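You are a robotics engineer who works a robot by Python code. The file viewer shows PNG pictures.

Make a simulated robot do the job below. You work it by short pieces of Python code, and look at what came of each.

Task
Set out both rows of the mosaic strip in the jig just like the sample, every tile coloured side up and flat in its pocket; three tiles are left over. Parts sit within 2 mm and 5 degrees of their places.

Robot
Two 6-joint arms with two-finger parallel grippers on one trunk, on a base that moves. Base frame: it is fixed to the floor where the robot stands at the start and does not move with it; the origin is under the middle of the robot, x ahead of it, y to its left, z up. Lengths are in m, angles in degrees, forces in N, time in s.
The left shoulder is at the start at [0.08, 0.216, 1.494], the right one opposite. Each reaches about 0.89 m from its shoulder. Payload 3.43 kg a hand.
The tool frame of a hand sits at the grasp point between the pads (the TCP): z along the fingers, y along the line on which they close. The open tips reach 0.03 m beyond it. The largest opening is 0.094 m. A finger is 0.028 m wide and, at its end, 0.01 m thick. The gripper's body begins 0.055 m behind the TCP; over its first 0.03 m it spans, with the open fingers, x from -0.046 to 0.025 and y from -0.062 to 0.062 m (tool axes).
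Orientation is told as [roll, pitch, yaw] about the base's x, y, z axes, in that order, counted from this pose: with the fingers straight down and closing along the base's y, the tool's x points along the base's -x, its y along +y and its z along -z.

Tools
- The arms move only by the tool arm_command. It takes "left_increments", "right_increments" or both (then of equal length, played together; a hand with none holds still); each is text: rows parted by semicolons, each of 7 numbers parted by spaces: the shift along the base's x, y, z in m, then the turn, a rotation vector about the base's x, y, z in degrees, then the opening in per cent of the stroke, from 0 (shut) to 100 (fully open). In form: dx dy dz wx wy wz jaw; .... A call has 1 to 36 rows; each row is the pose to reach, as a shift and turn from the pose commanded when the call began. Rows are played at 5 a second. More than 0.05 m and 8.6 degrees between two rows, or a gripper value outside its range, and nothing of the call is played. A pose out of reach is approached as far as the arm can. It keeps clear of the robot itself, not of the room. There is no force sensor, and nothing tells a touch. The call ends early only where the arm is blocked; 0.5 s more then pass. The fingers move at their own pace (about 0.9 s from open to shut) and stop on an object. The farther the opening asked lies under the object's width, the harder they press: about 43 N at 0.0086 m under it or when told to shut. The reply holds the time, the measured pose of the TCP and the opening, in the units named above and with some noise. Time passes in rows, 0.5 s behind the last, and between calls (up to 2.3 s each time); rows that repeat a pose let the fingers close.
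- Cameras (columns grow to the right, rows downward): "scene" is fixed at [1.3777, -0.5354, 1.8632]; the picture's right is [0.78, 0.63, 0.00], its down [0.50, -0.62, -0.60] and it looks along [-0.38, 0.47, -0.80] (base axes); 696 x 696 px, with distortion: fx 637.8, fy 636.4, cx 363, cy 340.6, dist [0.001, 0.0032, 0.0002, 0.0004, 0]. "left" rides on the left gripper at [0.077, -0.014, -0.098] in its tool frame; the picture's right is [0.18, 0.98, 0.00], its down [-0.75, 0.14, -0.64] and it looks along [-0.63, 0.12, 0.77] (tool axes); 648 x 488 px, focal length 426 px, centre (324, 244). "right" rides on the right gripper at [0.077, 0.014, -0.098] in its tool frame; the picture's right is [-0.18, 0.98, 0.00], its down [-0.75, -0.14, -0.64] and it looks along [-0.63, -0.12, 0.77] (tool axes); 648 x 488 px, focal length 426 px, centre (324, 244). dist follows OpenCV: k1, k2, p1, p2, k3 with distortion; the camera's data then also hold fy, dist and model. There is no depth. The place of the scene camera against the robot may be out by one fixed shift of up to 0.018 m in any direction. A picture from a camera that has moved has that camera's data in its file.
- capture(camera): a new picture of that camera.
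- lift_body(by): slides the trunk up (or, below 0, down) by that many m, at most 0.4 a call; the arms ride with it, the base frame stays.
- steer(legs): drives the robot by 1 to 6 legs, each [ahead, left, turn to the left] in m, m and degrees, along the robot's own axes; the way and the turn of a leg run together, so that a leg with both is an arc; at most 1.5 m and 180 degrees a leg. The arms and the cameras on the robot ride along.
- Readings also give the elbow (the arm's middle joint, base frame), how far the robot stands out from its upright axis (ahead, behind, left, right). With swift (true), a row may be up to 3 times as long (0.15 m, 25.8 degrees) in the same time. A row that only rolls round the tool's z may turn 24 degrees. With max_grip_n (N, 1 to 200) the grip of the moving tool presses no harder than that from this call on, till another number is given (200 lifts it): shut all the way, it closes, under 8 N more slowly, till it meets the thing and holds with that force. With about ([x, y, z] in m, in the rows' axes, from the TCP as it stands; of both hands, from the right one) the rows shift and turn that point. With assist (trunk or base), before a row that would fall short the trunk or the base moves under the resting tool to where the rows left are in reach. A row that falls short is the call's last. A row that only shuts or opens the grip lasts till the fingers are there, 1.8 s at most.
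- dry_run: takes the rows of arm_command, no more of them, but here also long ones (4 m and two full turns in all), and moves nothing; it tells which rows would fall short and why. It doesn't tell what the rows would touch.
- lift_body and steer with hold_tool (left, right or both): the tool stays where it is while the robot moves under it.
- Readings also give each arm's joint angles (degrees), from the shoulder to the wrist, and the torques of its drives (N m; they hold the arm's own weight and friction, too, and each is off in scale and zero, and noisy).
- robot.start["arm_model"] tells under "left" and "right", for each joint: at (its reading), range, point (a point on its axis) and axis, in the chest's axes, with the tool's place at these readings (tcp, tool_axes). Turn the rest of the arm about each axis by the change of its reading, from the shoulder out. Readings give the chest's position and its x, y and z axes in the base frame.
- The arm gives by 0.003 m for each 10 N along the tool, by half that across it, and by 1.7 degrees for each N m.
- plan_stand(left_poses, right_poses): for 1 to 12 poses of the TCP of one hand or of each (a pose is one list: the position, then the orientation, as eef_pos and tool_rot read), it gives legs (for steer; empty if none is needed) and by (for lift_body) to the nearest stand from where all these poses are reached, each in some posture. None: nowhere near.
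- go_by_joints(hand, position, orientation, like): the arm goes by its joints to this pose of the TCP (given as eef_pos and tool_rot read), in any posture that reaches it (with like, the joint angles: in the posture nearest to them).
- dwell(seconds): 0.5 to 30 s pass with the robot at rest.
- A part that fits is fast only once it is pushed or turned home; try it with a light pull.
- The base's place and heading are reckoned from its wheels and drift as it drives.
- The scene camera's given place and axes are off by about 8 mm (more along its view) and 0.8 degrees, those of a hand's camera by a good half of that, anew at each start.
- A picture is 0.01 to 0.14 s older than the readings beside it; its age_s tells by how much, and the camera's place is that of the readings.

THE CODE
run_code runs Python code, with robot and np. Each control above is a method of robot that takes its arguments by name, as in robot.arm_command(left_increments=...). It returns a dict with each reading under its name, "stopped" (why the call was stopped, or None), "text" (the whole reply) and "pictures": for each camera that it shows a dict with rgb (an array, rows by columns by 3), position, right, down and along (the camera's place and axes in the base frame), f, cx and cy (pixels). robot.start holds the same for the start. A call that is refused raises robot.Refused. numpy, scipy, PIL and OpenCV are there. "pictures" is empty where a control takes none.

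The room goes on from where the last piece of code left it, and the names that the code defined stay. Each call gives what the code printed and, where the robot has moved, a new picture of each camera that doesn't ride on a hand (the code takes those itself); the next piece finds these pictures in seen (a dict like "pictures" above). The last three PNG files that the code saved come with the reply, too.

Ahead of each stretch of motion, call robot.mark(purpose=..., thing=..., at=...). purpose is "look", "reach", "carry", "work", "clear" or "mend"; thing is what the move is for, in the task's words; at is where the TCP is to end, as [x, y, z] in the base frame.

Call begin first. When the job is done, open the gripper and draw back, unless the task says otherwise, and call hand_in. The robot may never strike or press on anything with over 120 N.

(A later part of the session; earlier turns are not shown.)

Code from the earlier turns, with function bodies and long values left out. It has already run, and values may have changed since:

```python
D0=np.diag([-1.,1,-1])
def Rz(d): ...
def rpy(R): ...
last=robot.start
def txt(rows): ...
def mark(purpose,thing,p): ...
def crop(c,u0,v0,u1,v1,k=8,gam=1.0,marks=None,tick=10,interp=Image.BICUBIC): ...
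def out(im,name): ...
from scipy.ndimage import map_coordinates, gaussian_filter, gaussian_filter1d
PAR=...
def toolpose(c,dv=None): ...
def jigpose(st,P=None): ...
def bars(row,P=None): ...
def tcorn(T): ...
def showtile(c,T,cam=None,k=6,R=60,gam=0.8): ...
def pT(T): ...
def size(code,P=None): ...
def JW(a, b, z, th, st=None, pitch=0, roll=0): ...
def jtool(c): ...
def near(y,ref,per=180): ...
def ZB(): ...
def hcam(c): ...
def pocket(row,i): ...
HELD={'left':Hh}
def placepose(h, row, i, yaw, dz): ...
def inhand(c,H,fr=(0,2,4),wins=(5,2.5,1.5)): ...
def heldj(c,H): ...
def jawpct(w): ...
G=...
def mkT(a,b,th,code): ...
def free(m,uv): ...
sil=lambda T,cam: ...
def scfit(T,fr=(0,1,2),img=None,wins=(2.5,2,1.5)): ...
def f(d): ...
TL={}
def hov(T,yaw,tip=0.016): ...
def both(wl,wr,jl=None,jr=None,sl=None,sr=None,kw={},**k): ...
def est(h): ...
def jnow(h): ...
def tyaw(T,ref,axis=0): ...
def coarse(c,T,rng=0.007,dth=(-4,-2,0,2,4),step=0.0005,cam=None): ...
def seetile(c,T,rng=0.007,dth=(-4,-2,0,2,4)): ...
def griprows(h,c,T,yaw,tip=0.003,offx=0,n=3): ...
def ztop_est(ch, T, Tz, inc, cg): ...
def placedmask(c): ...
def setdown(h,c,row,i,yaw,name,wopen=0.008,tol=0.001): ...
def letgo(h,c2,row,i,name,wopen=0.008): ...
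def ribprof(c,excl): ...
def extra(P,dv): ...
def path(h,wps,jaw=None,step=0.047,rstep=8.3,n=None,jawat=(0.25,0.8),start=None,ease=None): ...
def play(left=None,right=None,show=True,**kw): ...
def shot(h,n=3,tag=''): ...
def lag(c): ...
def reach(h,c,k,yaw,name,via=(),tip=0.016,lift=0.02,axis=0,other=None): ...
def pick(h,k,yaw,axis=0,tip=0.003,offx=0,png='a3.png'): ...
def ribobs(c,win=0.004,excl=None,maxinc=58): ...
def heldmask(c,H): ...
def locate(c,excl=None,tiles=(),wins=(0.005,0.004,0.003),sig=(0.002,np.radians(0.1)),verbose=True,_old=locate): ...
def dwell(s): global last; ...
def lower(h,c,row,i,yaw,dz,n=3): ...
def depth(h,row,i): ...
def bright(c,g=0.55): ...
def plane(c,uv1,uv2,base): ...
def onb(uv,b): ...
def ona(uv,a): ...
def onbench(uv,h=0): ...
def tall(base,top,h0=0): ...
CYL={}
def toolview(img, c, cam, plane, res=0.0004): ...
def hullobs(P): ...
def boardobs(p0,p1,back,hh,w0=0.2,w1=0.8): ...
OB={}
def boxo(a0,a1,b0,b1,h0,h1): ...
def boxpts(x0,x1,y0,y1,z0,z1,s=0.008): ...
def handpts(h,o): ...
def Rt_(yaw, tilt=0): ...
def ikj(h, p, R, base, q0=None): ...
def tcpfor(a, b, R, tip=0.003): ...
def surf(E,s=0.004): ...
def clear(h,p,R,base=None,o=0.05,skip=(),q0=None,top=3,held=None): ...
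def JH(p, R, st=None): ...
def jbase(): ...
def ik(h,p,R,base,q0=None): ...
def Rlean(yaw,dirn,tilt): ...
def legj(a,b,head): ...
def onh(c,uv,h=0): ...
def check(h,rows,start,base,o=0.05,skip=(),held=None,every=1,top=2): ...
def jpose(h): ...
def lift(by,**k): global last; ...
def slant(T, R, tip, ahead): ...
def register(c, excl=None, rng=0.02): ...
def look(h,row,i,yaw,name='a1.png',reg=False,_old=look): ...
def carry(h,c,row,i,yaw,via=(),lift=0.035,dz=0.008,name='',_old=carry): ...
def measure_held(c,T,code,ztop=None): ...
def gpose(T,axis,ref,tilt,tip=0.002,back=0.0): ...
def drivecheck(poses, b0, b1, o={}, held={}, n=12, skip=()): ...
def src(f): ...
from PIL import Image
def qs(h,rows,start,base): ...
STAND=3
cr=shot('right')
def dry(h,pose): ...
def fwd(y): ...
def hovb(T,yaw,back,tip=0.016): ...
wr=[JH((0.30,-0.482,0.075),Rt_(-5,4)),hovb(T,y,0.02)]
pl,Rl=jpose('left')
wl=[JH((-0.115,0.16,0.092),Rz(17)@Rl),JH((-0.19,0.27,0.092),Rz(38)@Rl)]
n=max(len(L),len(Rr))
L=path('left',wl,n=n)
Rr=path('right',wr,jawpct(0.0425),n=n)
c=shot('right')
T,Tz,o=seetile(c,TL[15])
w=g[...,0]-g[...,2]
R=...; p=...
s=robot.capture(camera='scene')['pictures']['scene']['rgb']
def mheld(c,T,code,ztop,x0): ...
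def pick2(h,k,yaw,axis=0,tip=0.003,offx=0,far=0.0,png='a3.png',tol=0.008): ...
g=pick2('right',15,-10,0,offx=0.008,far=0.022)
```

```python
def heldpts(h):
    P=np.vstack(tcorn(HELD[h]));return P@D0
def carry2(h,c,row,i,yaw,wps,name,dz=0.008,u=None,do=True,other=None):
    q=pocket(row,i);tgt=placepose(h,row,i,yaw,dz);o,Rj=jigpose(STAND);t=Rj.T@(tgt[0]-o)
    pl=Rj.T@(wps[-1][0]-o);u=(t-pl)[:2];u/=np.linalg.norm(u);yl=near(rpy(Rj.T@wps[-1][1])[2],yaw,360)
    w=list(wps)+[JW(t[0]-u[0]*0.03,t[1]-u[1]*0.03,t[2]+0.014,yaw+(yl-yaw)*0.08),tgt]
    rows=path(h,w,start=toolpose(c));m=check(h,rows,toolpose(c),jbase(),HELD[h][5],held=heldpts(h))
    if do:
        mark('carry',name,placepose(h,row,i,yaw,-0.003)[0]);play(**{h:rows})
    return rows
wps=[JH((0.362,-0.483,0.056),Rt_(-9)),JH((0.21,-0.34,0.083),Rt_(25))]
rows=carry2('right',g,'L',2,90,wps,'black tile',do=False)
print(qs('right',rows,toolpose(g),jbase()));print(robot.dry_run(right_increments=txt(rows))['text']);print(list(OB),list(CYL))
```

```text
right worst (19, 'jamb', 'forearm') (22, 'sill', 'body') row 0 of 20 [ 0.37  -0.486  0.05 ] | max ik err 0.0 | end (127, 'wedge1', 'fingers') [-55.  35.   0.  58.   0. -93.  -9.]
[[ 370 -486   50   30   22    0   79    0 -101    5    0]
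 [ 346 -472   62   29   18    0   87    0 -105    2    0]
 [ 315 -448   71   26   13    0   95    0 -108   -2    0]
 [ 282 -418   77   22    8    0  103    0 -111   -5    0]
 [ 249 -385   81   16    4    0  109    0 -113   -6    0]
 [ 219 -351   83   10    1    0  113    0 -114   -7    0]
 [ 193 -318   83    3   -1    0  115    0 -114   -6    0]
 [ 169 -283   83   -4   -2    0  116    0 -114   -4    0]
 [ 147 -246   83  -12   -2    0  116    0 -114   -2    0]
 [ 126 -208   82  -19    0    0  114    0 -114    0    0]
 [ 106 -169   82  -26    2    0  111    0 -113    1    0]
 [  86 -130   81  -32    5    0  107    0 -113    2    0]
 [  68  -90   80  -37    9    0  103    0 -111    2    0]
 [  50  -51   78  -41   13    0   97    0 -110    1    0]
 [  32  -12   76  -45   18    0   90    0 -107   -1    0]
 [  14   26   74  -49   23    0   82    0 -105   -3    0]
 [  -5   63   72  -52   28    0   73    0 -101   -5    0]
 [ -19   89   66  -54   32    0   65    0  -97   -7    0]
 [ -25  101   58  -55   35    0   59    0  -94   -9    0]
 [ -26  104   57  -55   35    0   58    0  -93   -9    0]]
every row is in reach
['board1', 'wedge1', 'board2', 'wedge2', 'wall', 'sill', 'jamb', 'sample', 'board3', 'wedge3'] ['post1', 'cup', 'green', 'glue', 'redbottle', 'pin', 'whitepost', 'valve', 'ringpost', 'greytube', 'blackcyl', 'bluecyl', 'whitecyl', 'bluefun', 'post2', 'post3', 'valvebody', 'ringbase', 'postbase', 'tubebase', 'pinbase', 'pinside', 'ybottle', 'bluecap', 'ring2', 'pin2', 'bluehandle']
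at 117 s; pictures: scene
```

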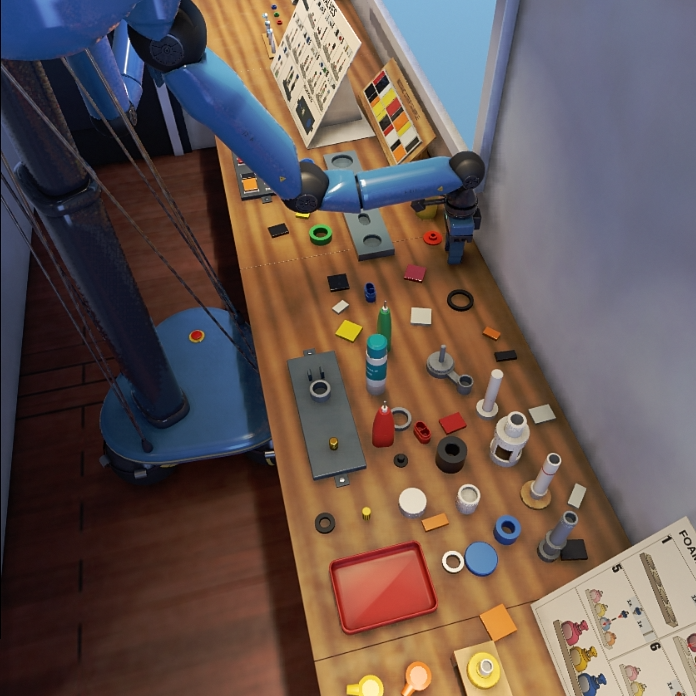

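```python
b0=onh(cr,np.array([386.,54.5]));hs=np.linspace(0,0.04,41);d=[np.linalg.norm(onh(cr,np.array([387.,76.]),h_)[:2]-b0[:2]) for h_ in hs];ht=hs[np.argmin(d)];print(b0,ht,min(d),CYL['bluefun'],CYL['bluecap'])
assert ht<0.028
mark('carry','black tile',placepose('right','L',2,90,-0.003)[0]);play(right=rows)
c=look('right','L',2,90,reg=True)
```

```text
[ 0.1752 -0.4491  0.    ] 0.018000000000000002 0.00041633265905383397 (np.float64(0.12342622976466062), np.float64(-0.10838662924761766), np.float64(0.024671831857754855), 0.018) (0.172, -0.57, 0.04, 0.016)
right 20 rows ab [0.4473 0.0979 0.8777] rpy [  0.03   0.16 141.51] open 0.0316 read-cam [ 0.0014 -0.0001 -0.0009] chest z 1.3758 t 121.3
register (np.float64(1727.1063291895236), 0.75, array([0.0005, 0.0005, 0.    ]), np.float64(698.1822553996252))
stand 3 [471.3  -7.7 835.4  -0.5   0.9 -19.5]
locate 64 n 13 12 rms 0.19 dv [ 0.04 -0.01 -0.22 -0.89 -2.78  0.15] sd [0.07 0.07 0.14] tool [-25.73 104.52  41.68] [-0.08  0.29 89.53]
in hand now dx -0.01 dth 0.65 rms 1.01 n 10 | bottom off centre [0.83 0.41] z 8.24 yaw -0.23
at 121 s; pictures: scene, a1.png
```

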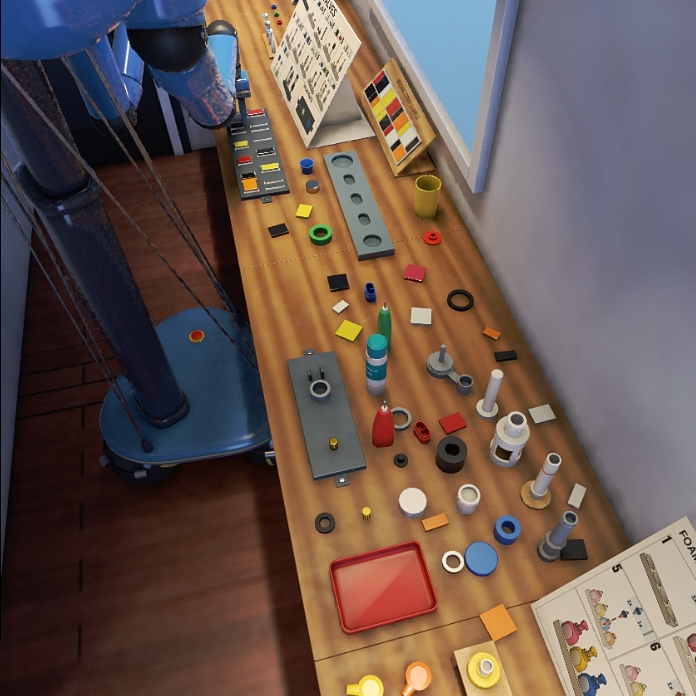

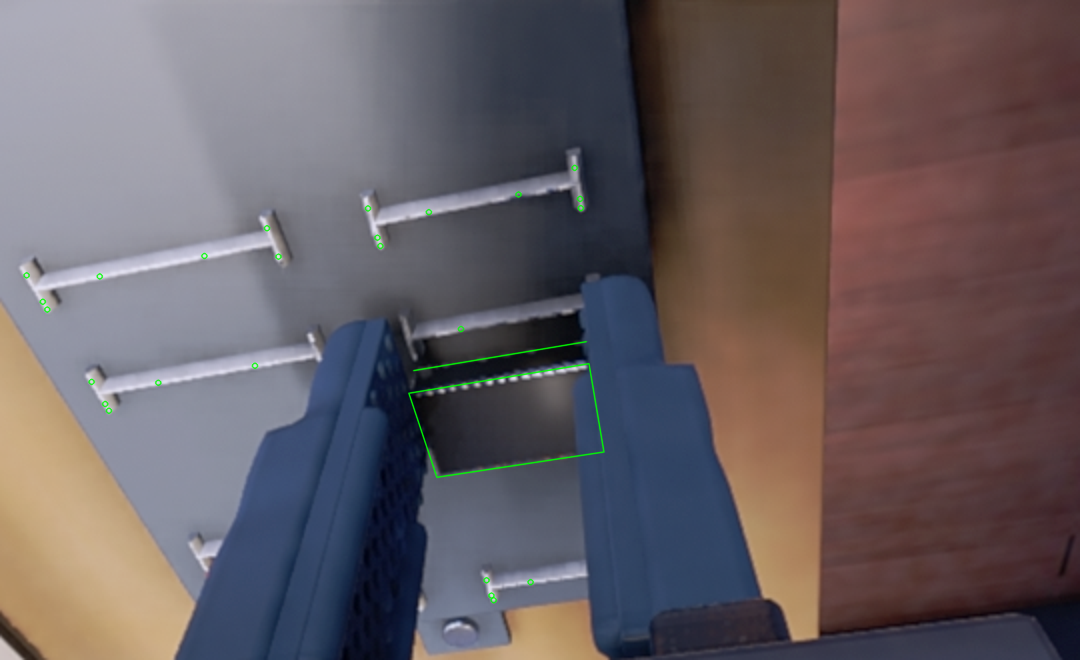

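```python
for k in(13,14,16,17): TL[k][:2]-=[0.0015,0.0025]
c,ok=setdown('right',c,'L',2,90,'black tile')
```

```text
inc [-0.     -0.001  -0.0113  0.1169  0.2778  0.2293  0.    ]
right 3 rows ab [0.4457 0.0964 0.866 ] rpy [ -0.08  -0.03 141.57] open 0.0316 read-cam [ 0.0008 -0.0003  0.0011] chest z 1.3759 t 122.0
locate 65 n 12 12 rms 0.25 dv [ 0.4   0.29  0.36 -2.98 -1.69 -1.62] sd [0.06 0.07 0.15] tool [-27.08 103.01  31.56] [-0.06  0.12 89.49]
in hand now dx 0.61 dth 1.29 rms 0.39 n 7 | bottom off centre [-0.52 -1.  ] z -1.86 yaw -0.27
NOT RELEASED
at 122 s; pictures: scene, a1.png
```

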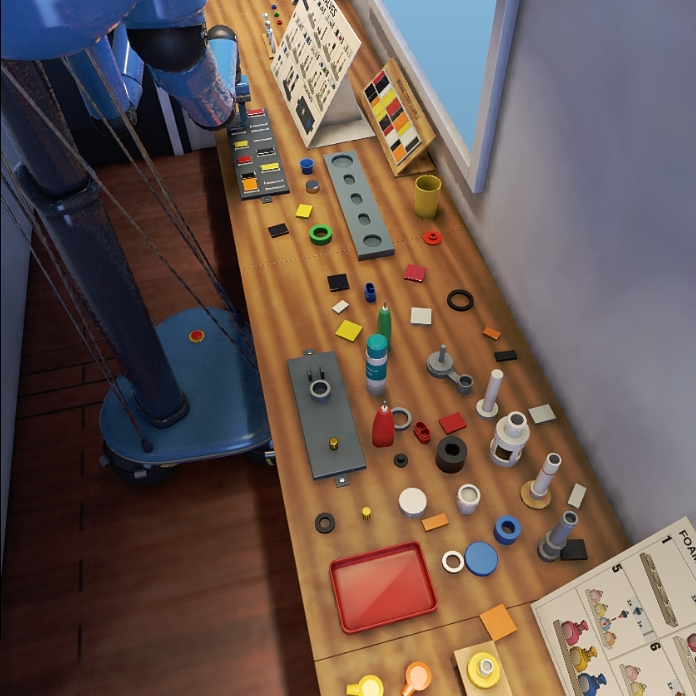

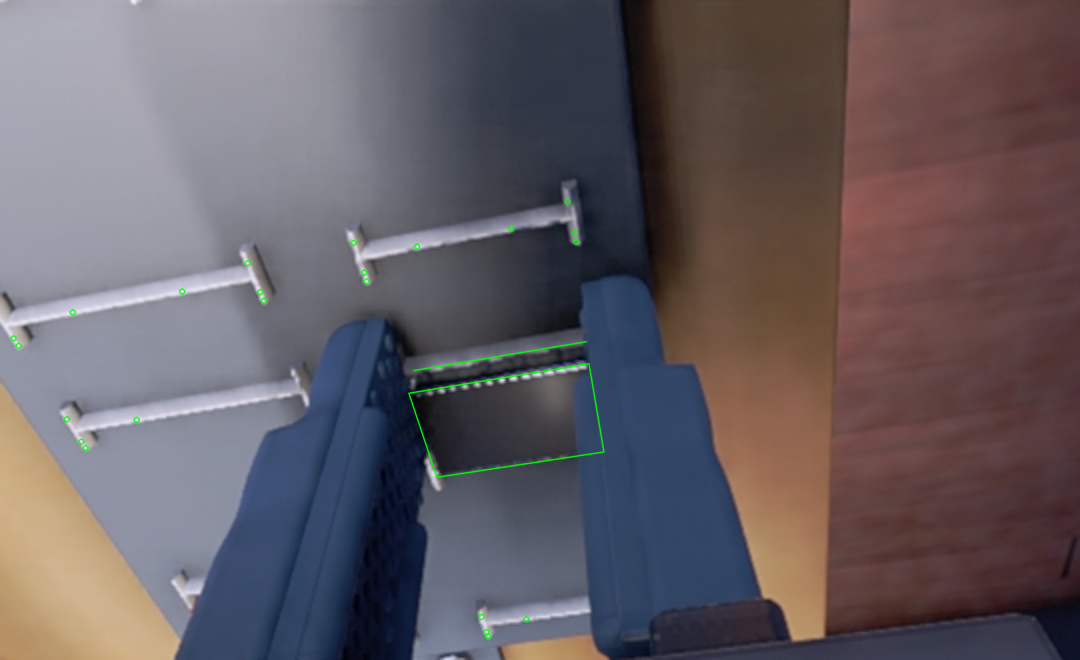

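```python
c=letgo('right',c,'L',2,'black tile')
```

```text
right 1 rows ab [0.4449 0.0959 0.864 ] rpy [ -0.08  -0.03 141.48] open 0.0394 read-cam [0.003  0.0004 0.0013] chest z 1.3757 t 122.6
locate 66 n 16 14 rms 0.23 dv [ 0.18 -0.08  0.3  -1.53 -2.57 -0.87] sd [0.06 0.06 0.12] tool [-27.37 101.8   29.59] [-0.16  0.11 89.45]
set: off [ 0.01 -0.81] 0.51 rms 0.12 4
at 123 s; pictures: scene, a2.png
```

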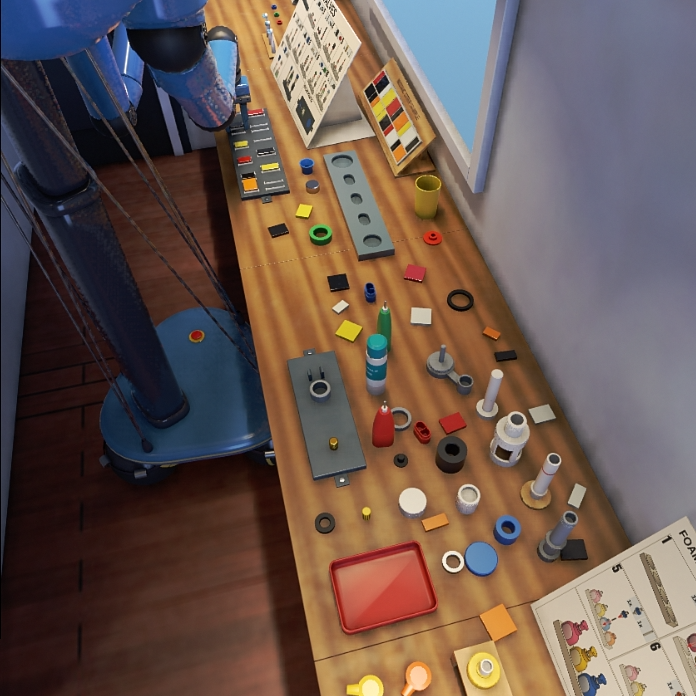

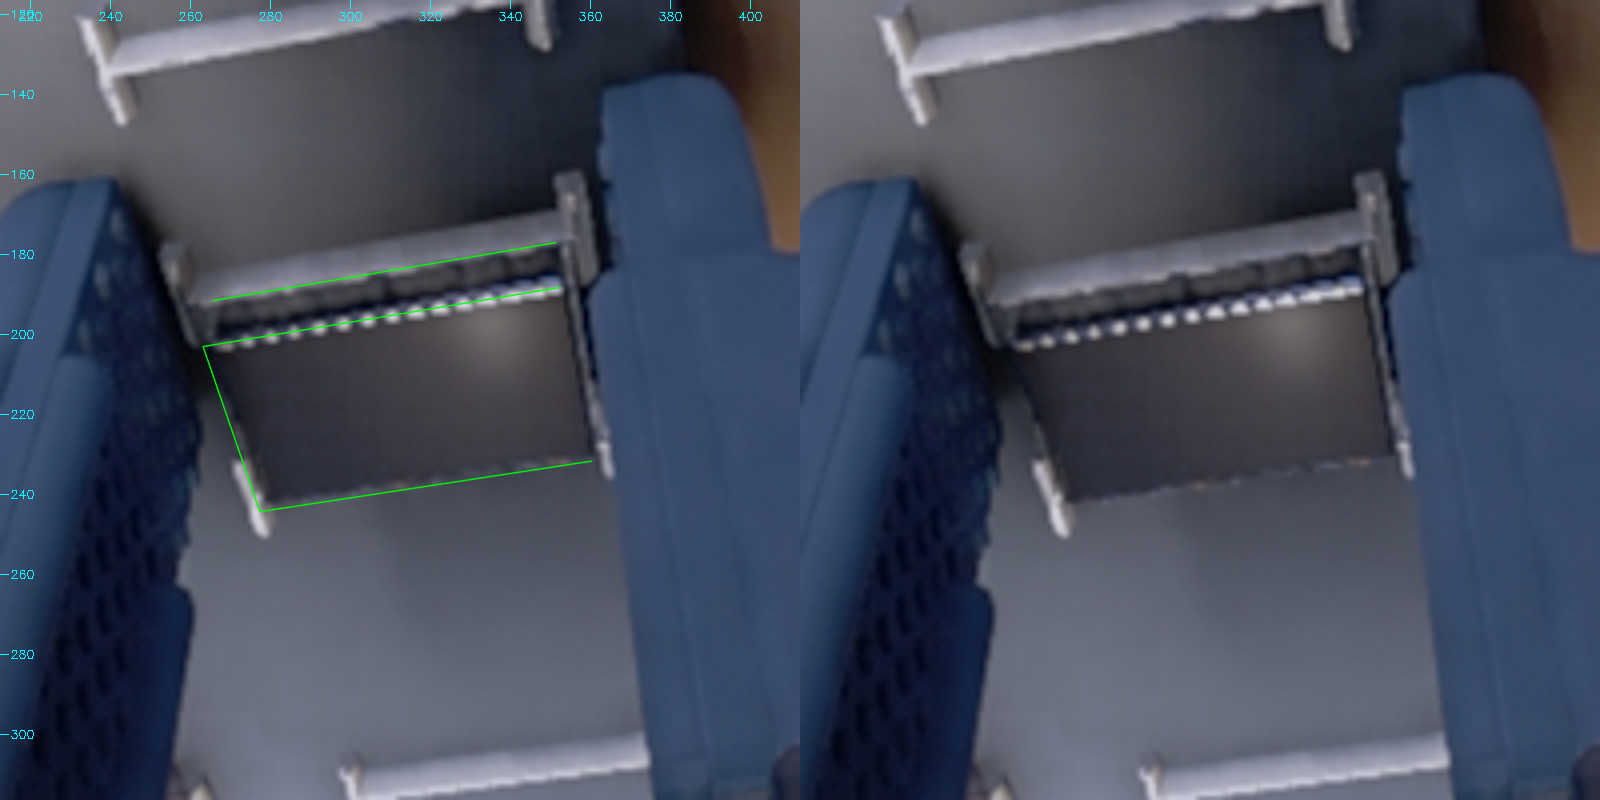

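```python
def reach2(h,c,k,yaw,axis,wps,name,far=0.0,back=0.0,lift=0.022,tip=0.016,do=True,extra=0.011,u=None):
    T=TL[k];y=tyaw(T,yaw,axis);p,R=jtool(c);y0=rpy(R)[2];o,Rj=jigpose(STAND)
    tgt=hovb(T,y,far,tip);t=Rj.T@(tgt[0]-o);pl=Rj.T@(wps[-1][0]-o);yl=near(rpy(Rj.T@wps[-1][1])[2],y,360)
    if u is None: u=(t-pl)[:2];u/=np.linalg.norm(u)
    w=[JW(p[0],p[1],p[2]+lift,y0)]+list(wps)+[JW(t[0]-u[0]*0.03,t[1]-u[1]*0.03,t[2]+0.016,y+(yl-y)*0.08),tgt]
    rows=path(h,w,jawpct(T[4+axis]+extra),start=toolpose(c));check(h,rows,toolpose(c),jbase(),0.04)
    if do:
        mark('reach',name,hovb(T,y,back,0.003)[0]);play(**{h:rows})
    return rows
def look_tile(h,k):
    c=shot(h);T,Tz,o=seetile(c,TL[k],0.009)
    out(np.hstack([crop(c,0,0,648,400,1,0.8,tick=0)[:400],showtile(c,T,R=67,k=3,gam=.7)[:400]]),'a1.png');return c,T
wps=[JH((0.03,-0.02,0.078),Rt_(85)),JH((0.21,-0.35,0.083),Rt_(62)),JH((0.32,-0.60,0.08),Rt_(48))]
rows=reach2('right',c,16,43,0,wps,'orange tile',far=0.012,back=0.007,do=False)
print(qs('right',rows,toolpose(c),jbase()));print(robot.dry_run(right_increments=txt(rows))['text'])
```

```text
right worst (19, 'wall', 'body') (67, 'pin', 'cam') row 27 of 28 [ 0.376 -0.73   0.046] | max ik err 0.0 | end (19, 'wall', 'body') [ 55.  38.   0.  50.  -0. -89. -73.]
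[[ -27  102   64  -55   35    0   60    0  -95   -9    0]
 [ -23   93   71  -54   33    0   64    0  -97   -9    0]
 [  -8   60   75  -52   28    0   74    0 -102  -10    0]
 [  13   16   77  -49   21    0   85    0 -106  -12    0]
 [  32  -23   78  -45   16    0   92    0 -108  -14    0]
 [  49  -56   79  -41   12    0   98    0 -110  -16    0]
 [  67  -89   80  -37    9    0  102    0 -111  -18    0]
 [  85 -122   81  -32    6    0  106    0 -112  -20    0]
 [ 103 -155   81  -27    4    0  109    0 -113  -23    0]
 [ 122 -187   82  -22    2    0  112    0 -113  -26    0]
 [ 140 -220   82  -16    0    0  113    0 -114  -30    0]
 [ 158 -253   83   -9   -1    0  114    0 -114  -34    0]
 [ 176 -286   83   -3   -1    0  115    0 -114  -38    0]
 [ 194 -319   83    3   -1    0  115    0 -114  -42    0]
 [ 211 -352   83    9    0    0  114    0 -114  -46    0]
 [ 227 -386   83   15    1    0  112    0 -114  -50    0]
 [ 243 -420   83   21    3    0  110    0 -113  -54    0]
 [ 258 -454   83   27    5    0  108    0 -113  -57    0]
 [ 273 -488   82   32    8    0  104    0 -112  -60    0]
 [ 287 -523   82   36   11    0  100    0 -111  -63    0]
 [ 302 -557   81   40   14    0   96    0 -110  -65    0]
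 [ 316 -592   80   44   18    0   90    0 -108  -67    0]
 [ 331 -626   78   47   22    0   84    0 -106  -69    0]
 [ 346 -661   73   50   26    0   76    0 -102  -70    0]
 [ 361 -694   65   53   31    0   66    0  -97  -71    0]
 [ 371 -717   55   54   36    0   57    0  -93  -72    0]
 [ 375 -728   48   55   38    0   52    0  -90  -73    0]
 [ 376 -730   46   55   38    0   50    0  -89  -73    0]]
every row is in reach
at 123 s; pictures: scene
```

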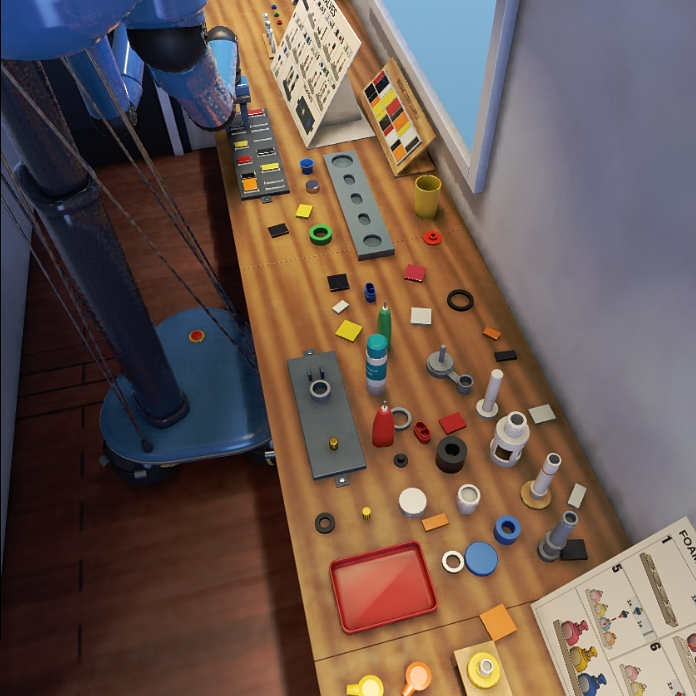

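```python
mark('reach','orange tile',hovb(TL[16],43,0.007,0.003)[0]);play(right=rows)
c,T=look_tile('right',16)
```

```text
right 28 rows ab [ 0.8335 -0.7448  0.8665] rpy [ 0.18 -0.   95.38] open 0.0412 read-cam [0.0003 0.0002 0.0006] chest z 1.3758 t 128.6
tile a 383.2 b -723.3 th -48.01 zto rms 0.59 16 | z free: dz 2.25 0.14 | size [32.01 19.18] 0.07 | tool [ 376.6 -729.9   31.4] [ 0.2 -0.1 43.4]
at 129 s; pictures: scene, a1.png
```

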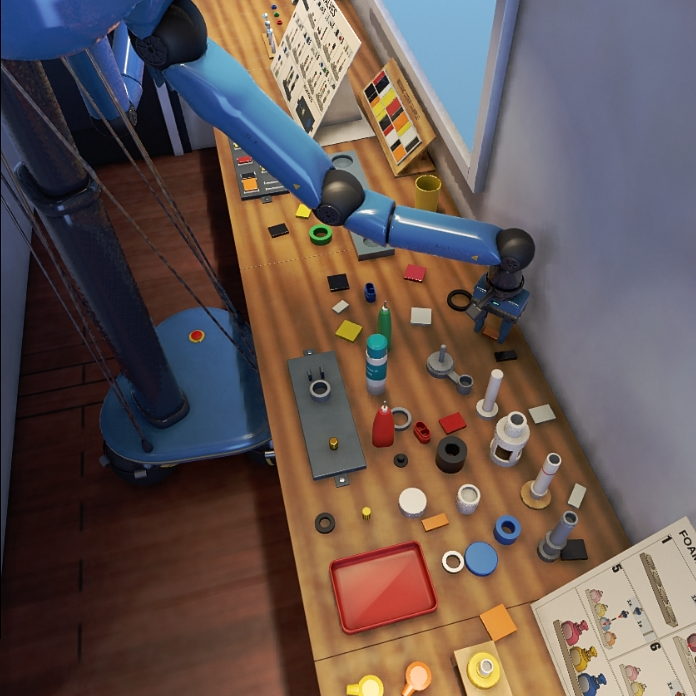

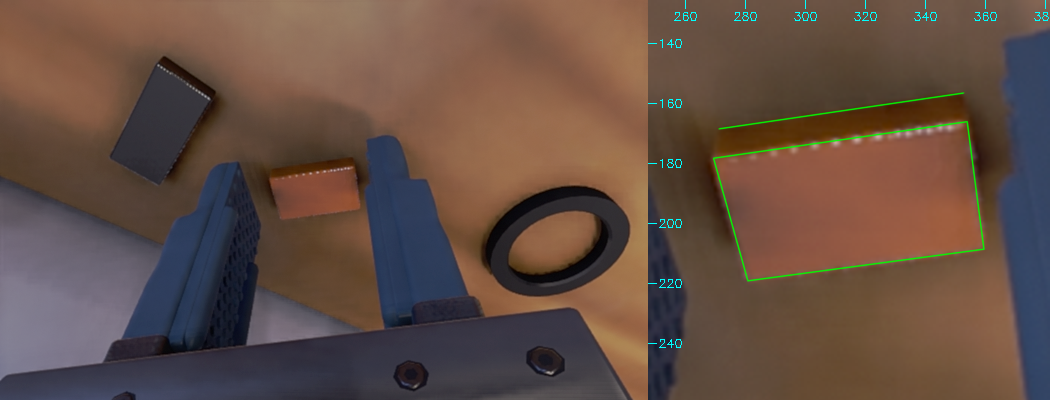

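```python
T17,T17z,_=seetile(c,TL[17],0.009);print(pT(T17z))
g_=c['rgb'].astype(float);w_=g_[...,0]-g_[...,2]
for u,v0 in((20,187),(80,211),(140,236),(280,295),(340,321)):
    col=gaussian_filter(w_[:,u-3:u+4].mean(1),1);d=np.diff(col);v=v0-12+np.argmin(d[v0-12:v0+12])+.5;print(u,v,onh(c,np.array([u,v]),0.002).round(4))
def pick2(h,k,yaw,axis=0,tip=0.003,offx=0,far=0.0,png='a3.png',tol=0.008,wz=0.5):
    code=G[k][3];c=shot(h);T,Tz,o=seetile(c,TL[k])
    a=showtile(c,T,R=90,k=4,gam=.7);out(a,png)
    p,R=jtool(c)
    if len(o)<9 or np.linalg.norm(T[:2]-fwd(yaw)*far-p[:2])>tol or abs(Tz[3]-T[3])>0.0035: raise RuntimeError('check the tile picture')
    T2=T*(1-wz)+Tz*wz;y=tyaw(T2,yaw,axis);rows=griprows(h,c,T2,y,tip,offx);play(**{h:rows},max_grip_n=15)
    g=shot(h)
    if abs(last[h+'_opening']-T[4+axis])>0.001: raise RuntimeError('opening does not fit')
    z1=p[2]+rows[-1,2];z2=jtool(g)[0][2];print('tool z',round(z1*1e3,2),round(z2*1e3,2))
    HELD[h]=mheld(g,T,code if axis==0 else code[::-1],T2[3]-(z1+z2)/2,offx)
    out(np.hstack([a,showtile(g,HELD[h],hcam(g),R=90,k=4,gam=.7)]),png)
    return g
TL[16]=T.copy()
g=pick2('right',16,42,0,offx=0.007,far=0.01,wz=0.9)
```

```text
tile a 390.2 b -782.3 th -3.92 ztop rms 0.66 16 | z free: dz -1.19 0.5 | size [41.08 18.57] 0.57 | tool [ 376.6 -729.9   31.4] [ 0.2 -0.1 43.4]
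a 390.8 b -782.5 th -4.21 ztop -8.50 size 41.43 x 18.93 x 7.23
20 184.5 [ 0.4451 -0.8204  0.002 ]
80 209.5 [ 0.4448 -0.798   0.002 ]
140 235.5 [ 0.445  -0.7732  0.002 ]
280 294.5 [ 0.4445 -0.7051  0.002 ]
340 319.5 [ 0.4441 -0.6704  0.002 ]
tile a 383.2 b -723.3 th -47.97 zto rms 0.6 16 | z free: dz 2.26 0.15 | size [32.01 19.18] 0.07 | tool [ 376.6 -729.9   31.4] [ 0.2 -0.1 43.4]
right inc [-0.0008  0.0011 -0.0109 -0.0469 -0.1648 -1.368  45.1174]
right 4 rows ab [ 0.8349 -0.7409  0.8553] rpy [ 0.34  0.01 93.97] open 0.0312 read-cam [ 0.0012 -0.0012 -0.    ] chest z 1.3758 t 130.9
tool z 20.5 19.96
code18:47: RuntimeWarning: Mean of empty slice.
  return T,O,float(np.sqrt((s.fun[:-len(fr)]**2).mean()))
numpy/_core/_methods.py:144: RuntimeWarning: invalid value encountered in scalar divide
  ret = ret.dtype.type(ret / rcount)
held a 4.0 b 0.0 th 0.00 ztop -25.50 size 18.98 x 31.44 x 7.36 rms nan 0 | free width 18.8 0.0 x 3.65 th -0.08 | tip over bottom 2.87
at 131 s; pictures: scene, a3.png
```

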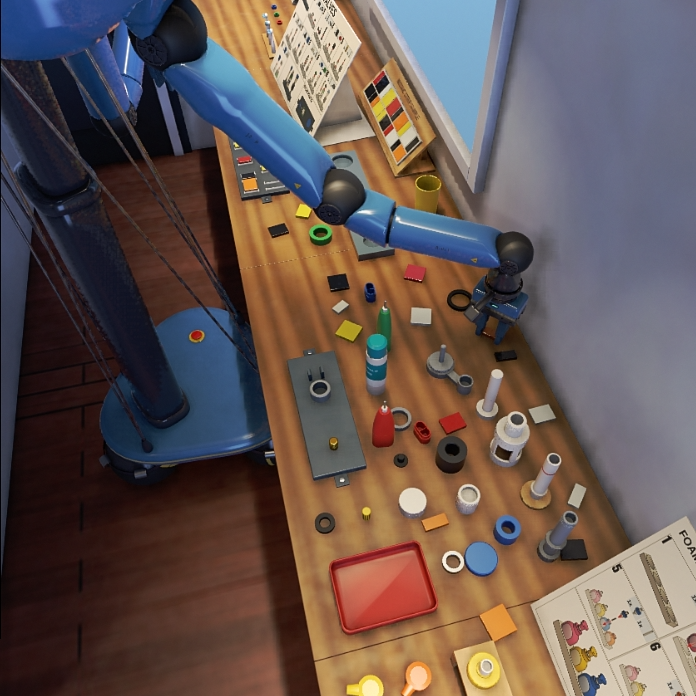

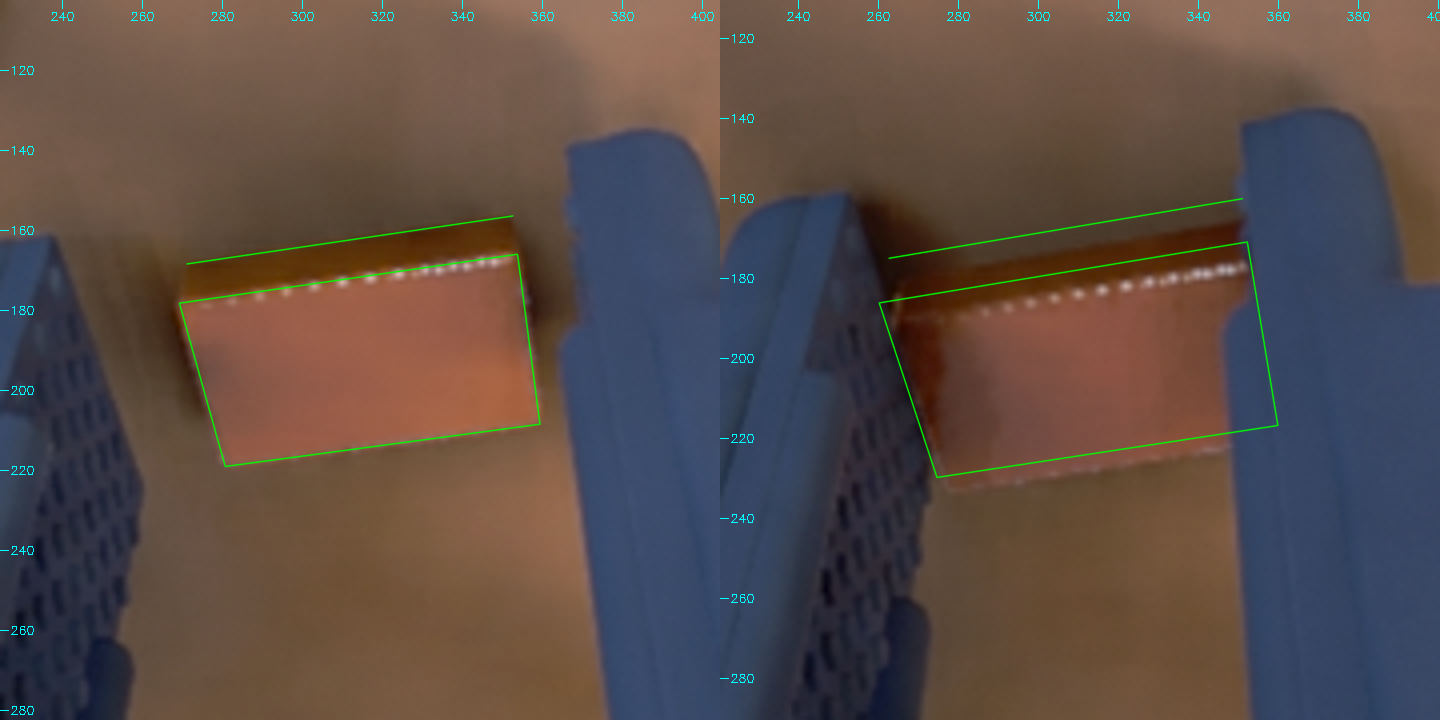

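```python
import warnings;warnings.filterwarnings('ignore')
def mheld(c,T,code,ztop,x0):
    H=np.array([x0,0,0,ztop,size(code[1]),size(code[0]),PAR['TS'][1]])
    Hs=[inhand(c,H+[dx,0,0,0,0,0,0],(0,2),(4,2.5,1.5)) for dx in(-0.003,-0.0015,0,0.0015,0.003)]
    print([(round(x[0][0]*1e3,2),len(x[1]),round(x[2],2)) for x in Hs])
    H1,o,e=min([x for x in Hs if len(x[1])>=4],key=lambda x:x[2]+0.2*(10-len(x[1])));H2,o2,e2=inhand(c,H1,(0,2,4),(1.5,))
    print('held',pT(H1),'rms',round(e,2),len(o),'| free width',round(H2[4]*1e3,2),round(e2,2),'x',round(H2[0]*1e3,2),'th',round(np.degrees(H2[2]),2),'| tip over bottom',round((-0.03-(H1[3]-H1[6]))*1e3,2))
    H1[2]=0.4*H1[2]+0.6*np.radians(0.2 if c['hand']=='right' else 0.0);return H1
HELD['right']=mheld(g,T,G[16][3],-0.026,0.007)
out(showtile(g,HELD['right'],hcam(g),R=90,k=4,gam=.7),'a3.png')
TL[17][:3]=T17[:3]
wps=[JH((0.366,-0.715,0.056),Rt_(43)),JH((0.31,-0.58,0.081),Rt_(48)),JH((0.20,-0.34,0.083),Rt_(62)),JH((0.04,-0.05,0.079),Rt_(83))]
rows=carry2('right',g,'L',3,90,wps,'orange tile',do=False);print(len(rows))
```

```text
[(np.float64(5.49), 6, 0.63), (np.float64(6.35), 9, 0.12), (np.float64(6.35), 9, 0.12), (np.float64(8.5), 0, nan), (np.float64(10.57), 5, 0.11)]
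held a 6.3 b 0.0 th 0.49 ztop -26.00 size 18.98 x 31.44 x 7.36 rms 0.12 9 | free width 18.89 0.07 x 6.33 th 0.56 | tip over bottom 3.36
right worst (24, 'bluefun', 'held') (87, 'board1', 'held') row 15 of 23 [ 0.079 -0.121  0.081] | max ik err 0.0 | end (128, 'wedge1', 'fingers') [-55.  31.   0.  65.   0. -96. -10.]
23
at 131 s; pictures: a3.png
```

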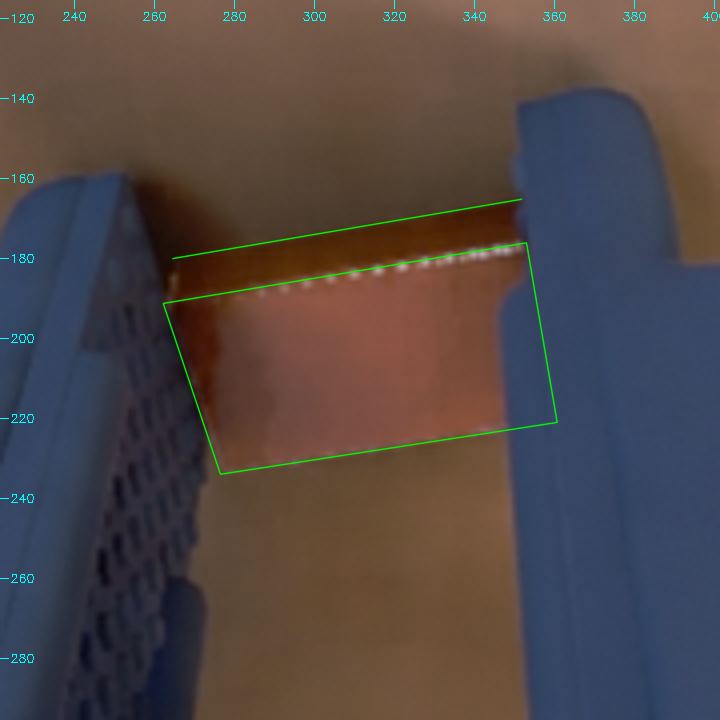

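```python
mark('carry','orange tile',placepose('right','L',3,90,-0.003)[0]);play(right=rows)
c=look('right','L',3,90)
```

```text
right 23 rows ab [0.4448 0.0746 0.8757] rpy [ -0.16   0.1  141.32] open 0.0312 read-cam [ 0.001  -0.0007  0.0005] chest z 1.3758 t 136.0
locate 70 n 13 12 rms 0.26 dv [-0.44  0.55  0.41 -0.04 -0.77  1.37] sd [0.06 0.08 0.12] tool [-27.96  81.81  41.03] [-0.24  0.11 89.42]
in hand now dx 0.01 dth 0.34 rms 0.09 n 9 | bottom off centre [-1.3  -1.76] z 7.65 yaw -0.27
at 136 s; pictures: scene, a1.png
```

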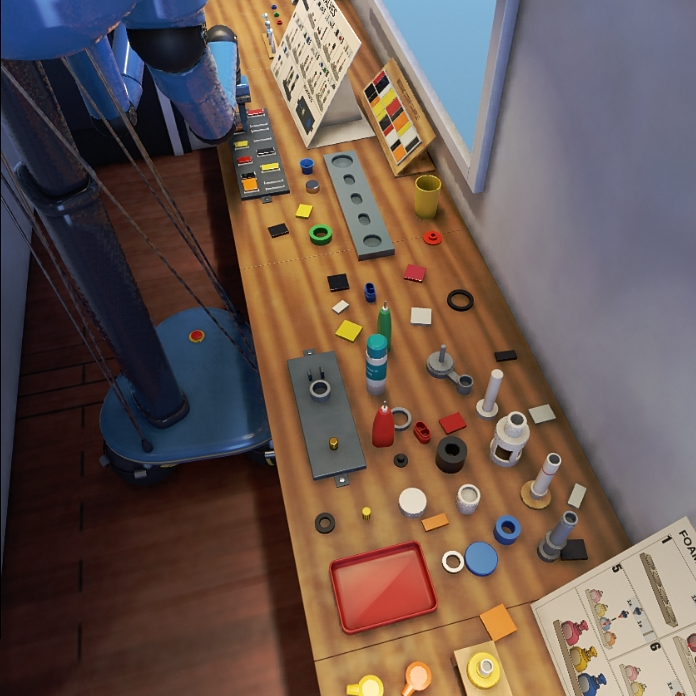

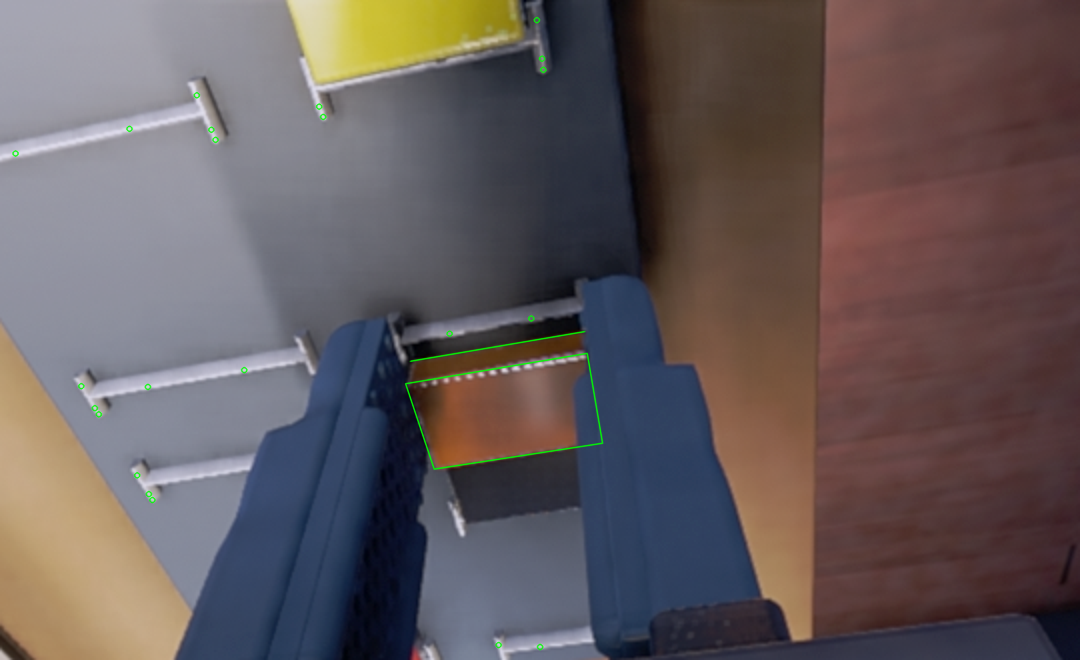

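```python
def setdown2(h,c,row,i,yaw,name,bias=(0,0),wopen=0.008,tol=0.0011):
    H=HELD[h];rows=lower(h,c,row,i,yaw,depth(h,row,i));rows[:,:3]+=jigpose(STAND)[1]@np.r_[np.array(bias)*1e-3,0]
    play(**{h:rows})
    c2=look(h,row,i,yaw,'a1.png');q,y=heldj(c2,H);e=q[:2]-pocket(row,i)
    if np.abs(e).max()>tol or q[2]>-0.0008 or abs(near(y-yaw,0))>1.5:
        print('NOT RELEASED');return c2,False
    return letgo(h,c2,row,i,name,wopen),True
c,ok=setdown2('right',c,'L',3,90,'orange tile',bias=(0.5,0.5))
```

```text
inc [-0.0004  0.0022 -0.0107 -0.1231  0.2323  0.2667  0.    ]
right 3 rows ab [0.4457 0.0757 0.8661] rpy [  0.23   0.08 141.86] open 0.0312 read-cam [0.0012 0.001  0.0005] chest z 1.3759 t 136.8
locate 71 n 10 11 rms 0.15 dv [0.25 0.46 0.54 2.14 0.16 0.84] sd [0.06 0.07 0.16] tool [-26.    82.83  31.56] [ 0.09 -0.03 89.93]
in hand now dx 0.10 dth 0.33 rms 0.22 n 9 | bottom off centre [ 0.4  -0.65] z -1.8 yaw 0.24
right 1 rows ab [0.4457 0.0777 0.864 ] rpy [  0.18  -0.27 141.98] open 0.0394 read-cam [ 0.0016  0.0012 -0.0002] chest z 1.3761 t 137.5
locate 72 n 12 10 rms 0.18 dv [-0.35  0.42  1.02 -0.85 -1.63 -1.55] sd [0.06 0.06 0.14] tool [-26.18  85.14  29.59] [ 0.11 -0.2  89.91]
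set: off [-0.2   0.35] -0.47 rms 0.48 8
at 137 s; pictures: scene, a1.png, a2.png
```

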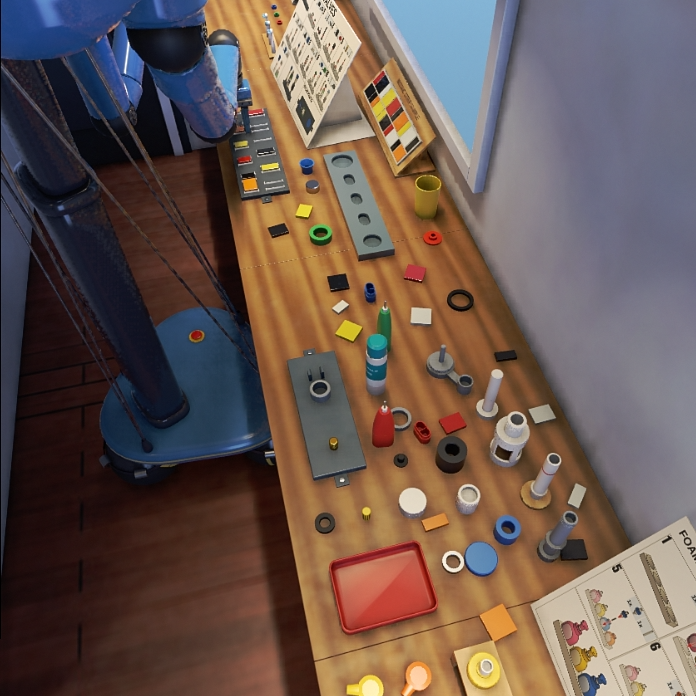

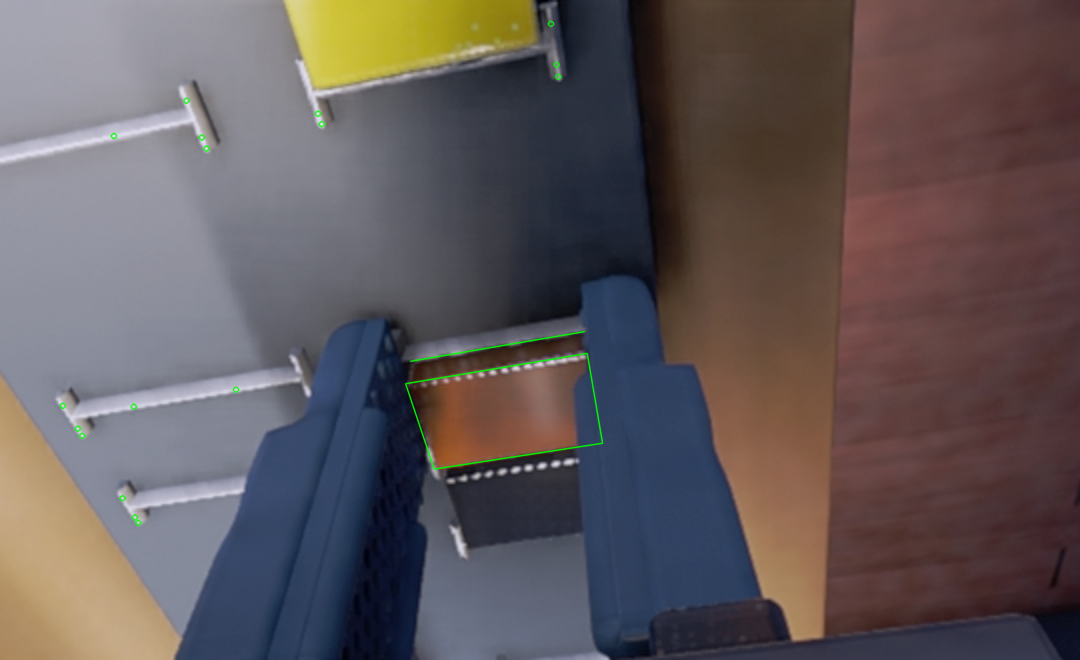

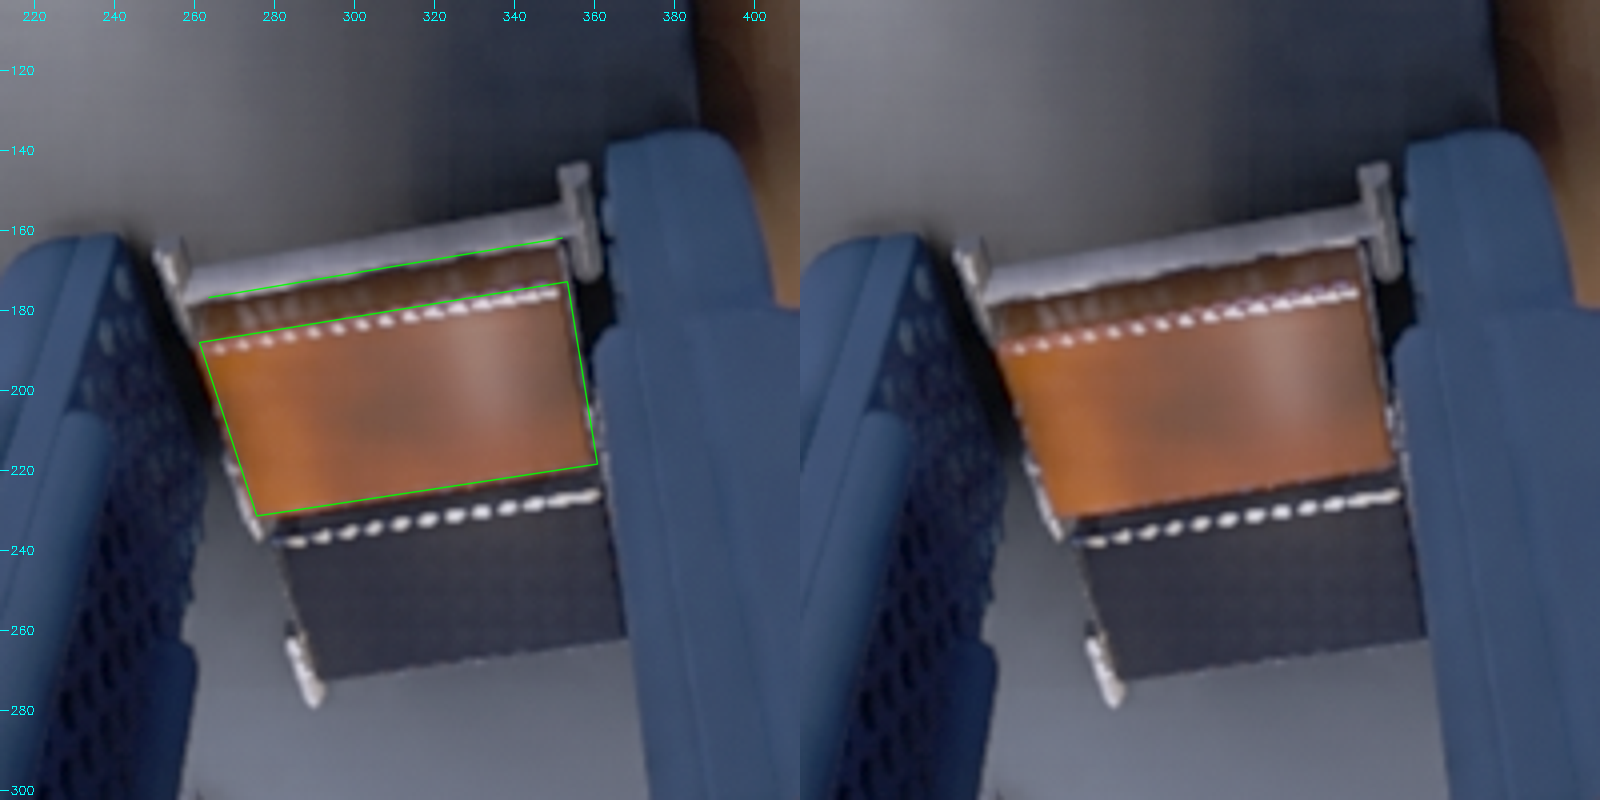

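```python
print(pocket('U',10),pocket('L',10),bars('U'),bars('L'))
wps=[JH((0.03,-0.03,0.078),Rt_(82)),JH((0.21,-0.37,0.083),Rt_(42)),JH((0.325,-0.65,0.08),Rt_(9))]
rows=reach2('right',c,17,-4,1,wps,'black tile',far=0.017,back=0.009,do=False,extra=0.012)
print(qs('right',rows,toolpose(c),jbase())[-8:]);print(robot.dry_run(right_increments=txt(rows))['text'],len(rows))
```

```text
[ 0.0315 -0.1572] [-0.0264 -0.146 ] (np.float64(0.008985034290526396), np.float64(0.05401006457578484)) (np.float64(-0.04391406311542593), np.float64(-0.008985034272173046))
right worst (26, 'bluefun', 'fingers') (80, 'board1', 'fingers') row 6 of 29 [ 0.069 -0.104  0.08 ] | max ik err 0.0 | end (26, 'wall', 'box') [ 60.  46.   0.  37.  -0. -83. -30.]
[[ 308 -606   81   46   17    0   91    0 -108  -35    0]
 [ 321 -641   80   49   21    0   85    0 -106  -34    0]
 [ 335 -675   78   52   26    0   78    0 -103  -33    0]
 [ 347 -710   73   55   31    0   69    0  -99  -32    0]
 [ 360 -744   65   57   36    0   57    0  -94  -30    0]
 [ 368 -768   55   59   42    0   46    0  -88  -30    0]
 [ 372 -779   48   60   45    0   39    0  -84  -30    0]
 [ 373 -781   46   60   46    0   37    0  -83  -30    0]]
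every row is in reach 29
at 137 s; pictures: scene
```

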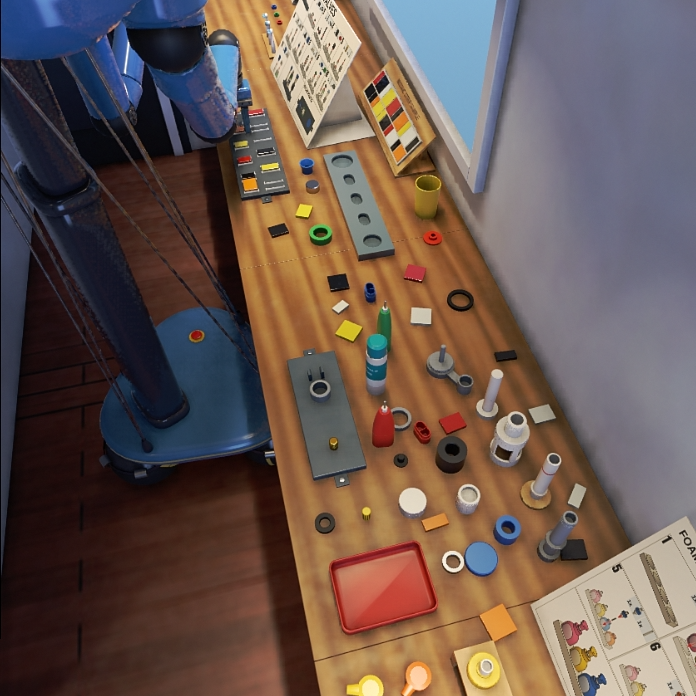

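```python
mark('reach','black tile',hovb(TL[17],-4,0.009,0.003)[0]);play(right=rows)
c,T=look_tile('right',17)
g_=c['rgb'].astype(float);w_=g_[...,0]-g_[...,2]
print(jbase())
```

```text
right 29 rows ab [ 0.8274 -0.7958  0.8669] rpy [-0.11  0.2  47.73] open 0.0311 read-cam [0.0007 0.0009 0.0011] chest z 1.376 t 143.7
tile a 389.8 b -781.2 th -3.87 ztop rms 0.59 11 | z free: dz -1.8 0.28 | size [40.79 18.93] 0.28 | tool [ 372.  -781.    32.1] [-0.1  0.1 -4.2]
(np.float64(-0.28421929713399413), np.float64(-0.28660353521401816), np.float64(25.530465308858744), np.float64(0.5557072978905064))
at 144 s; pictures: scene, a1.png
```

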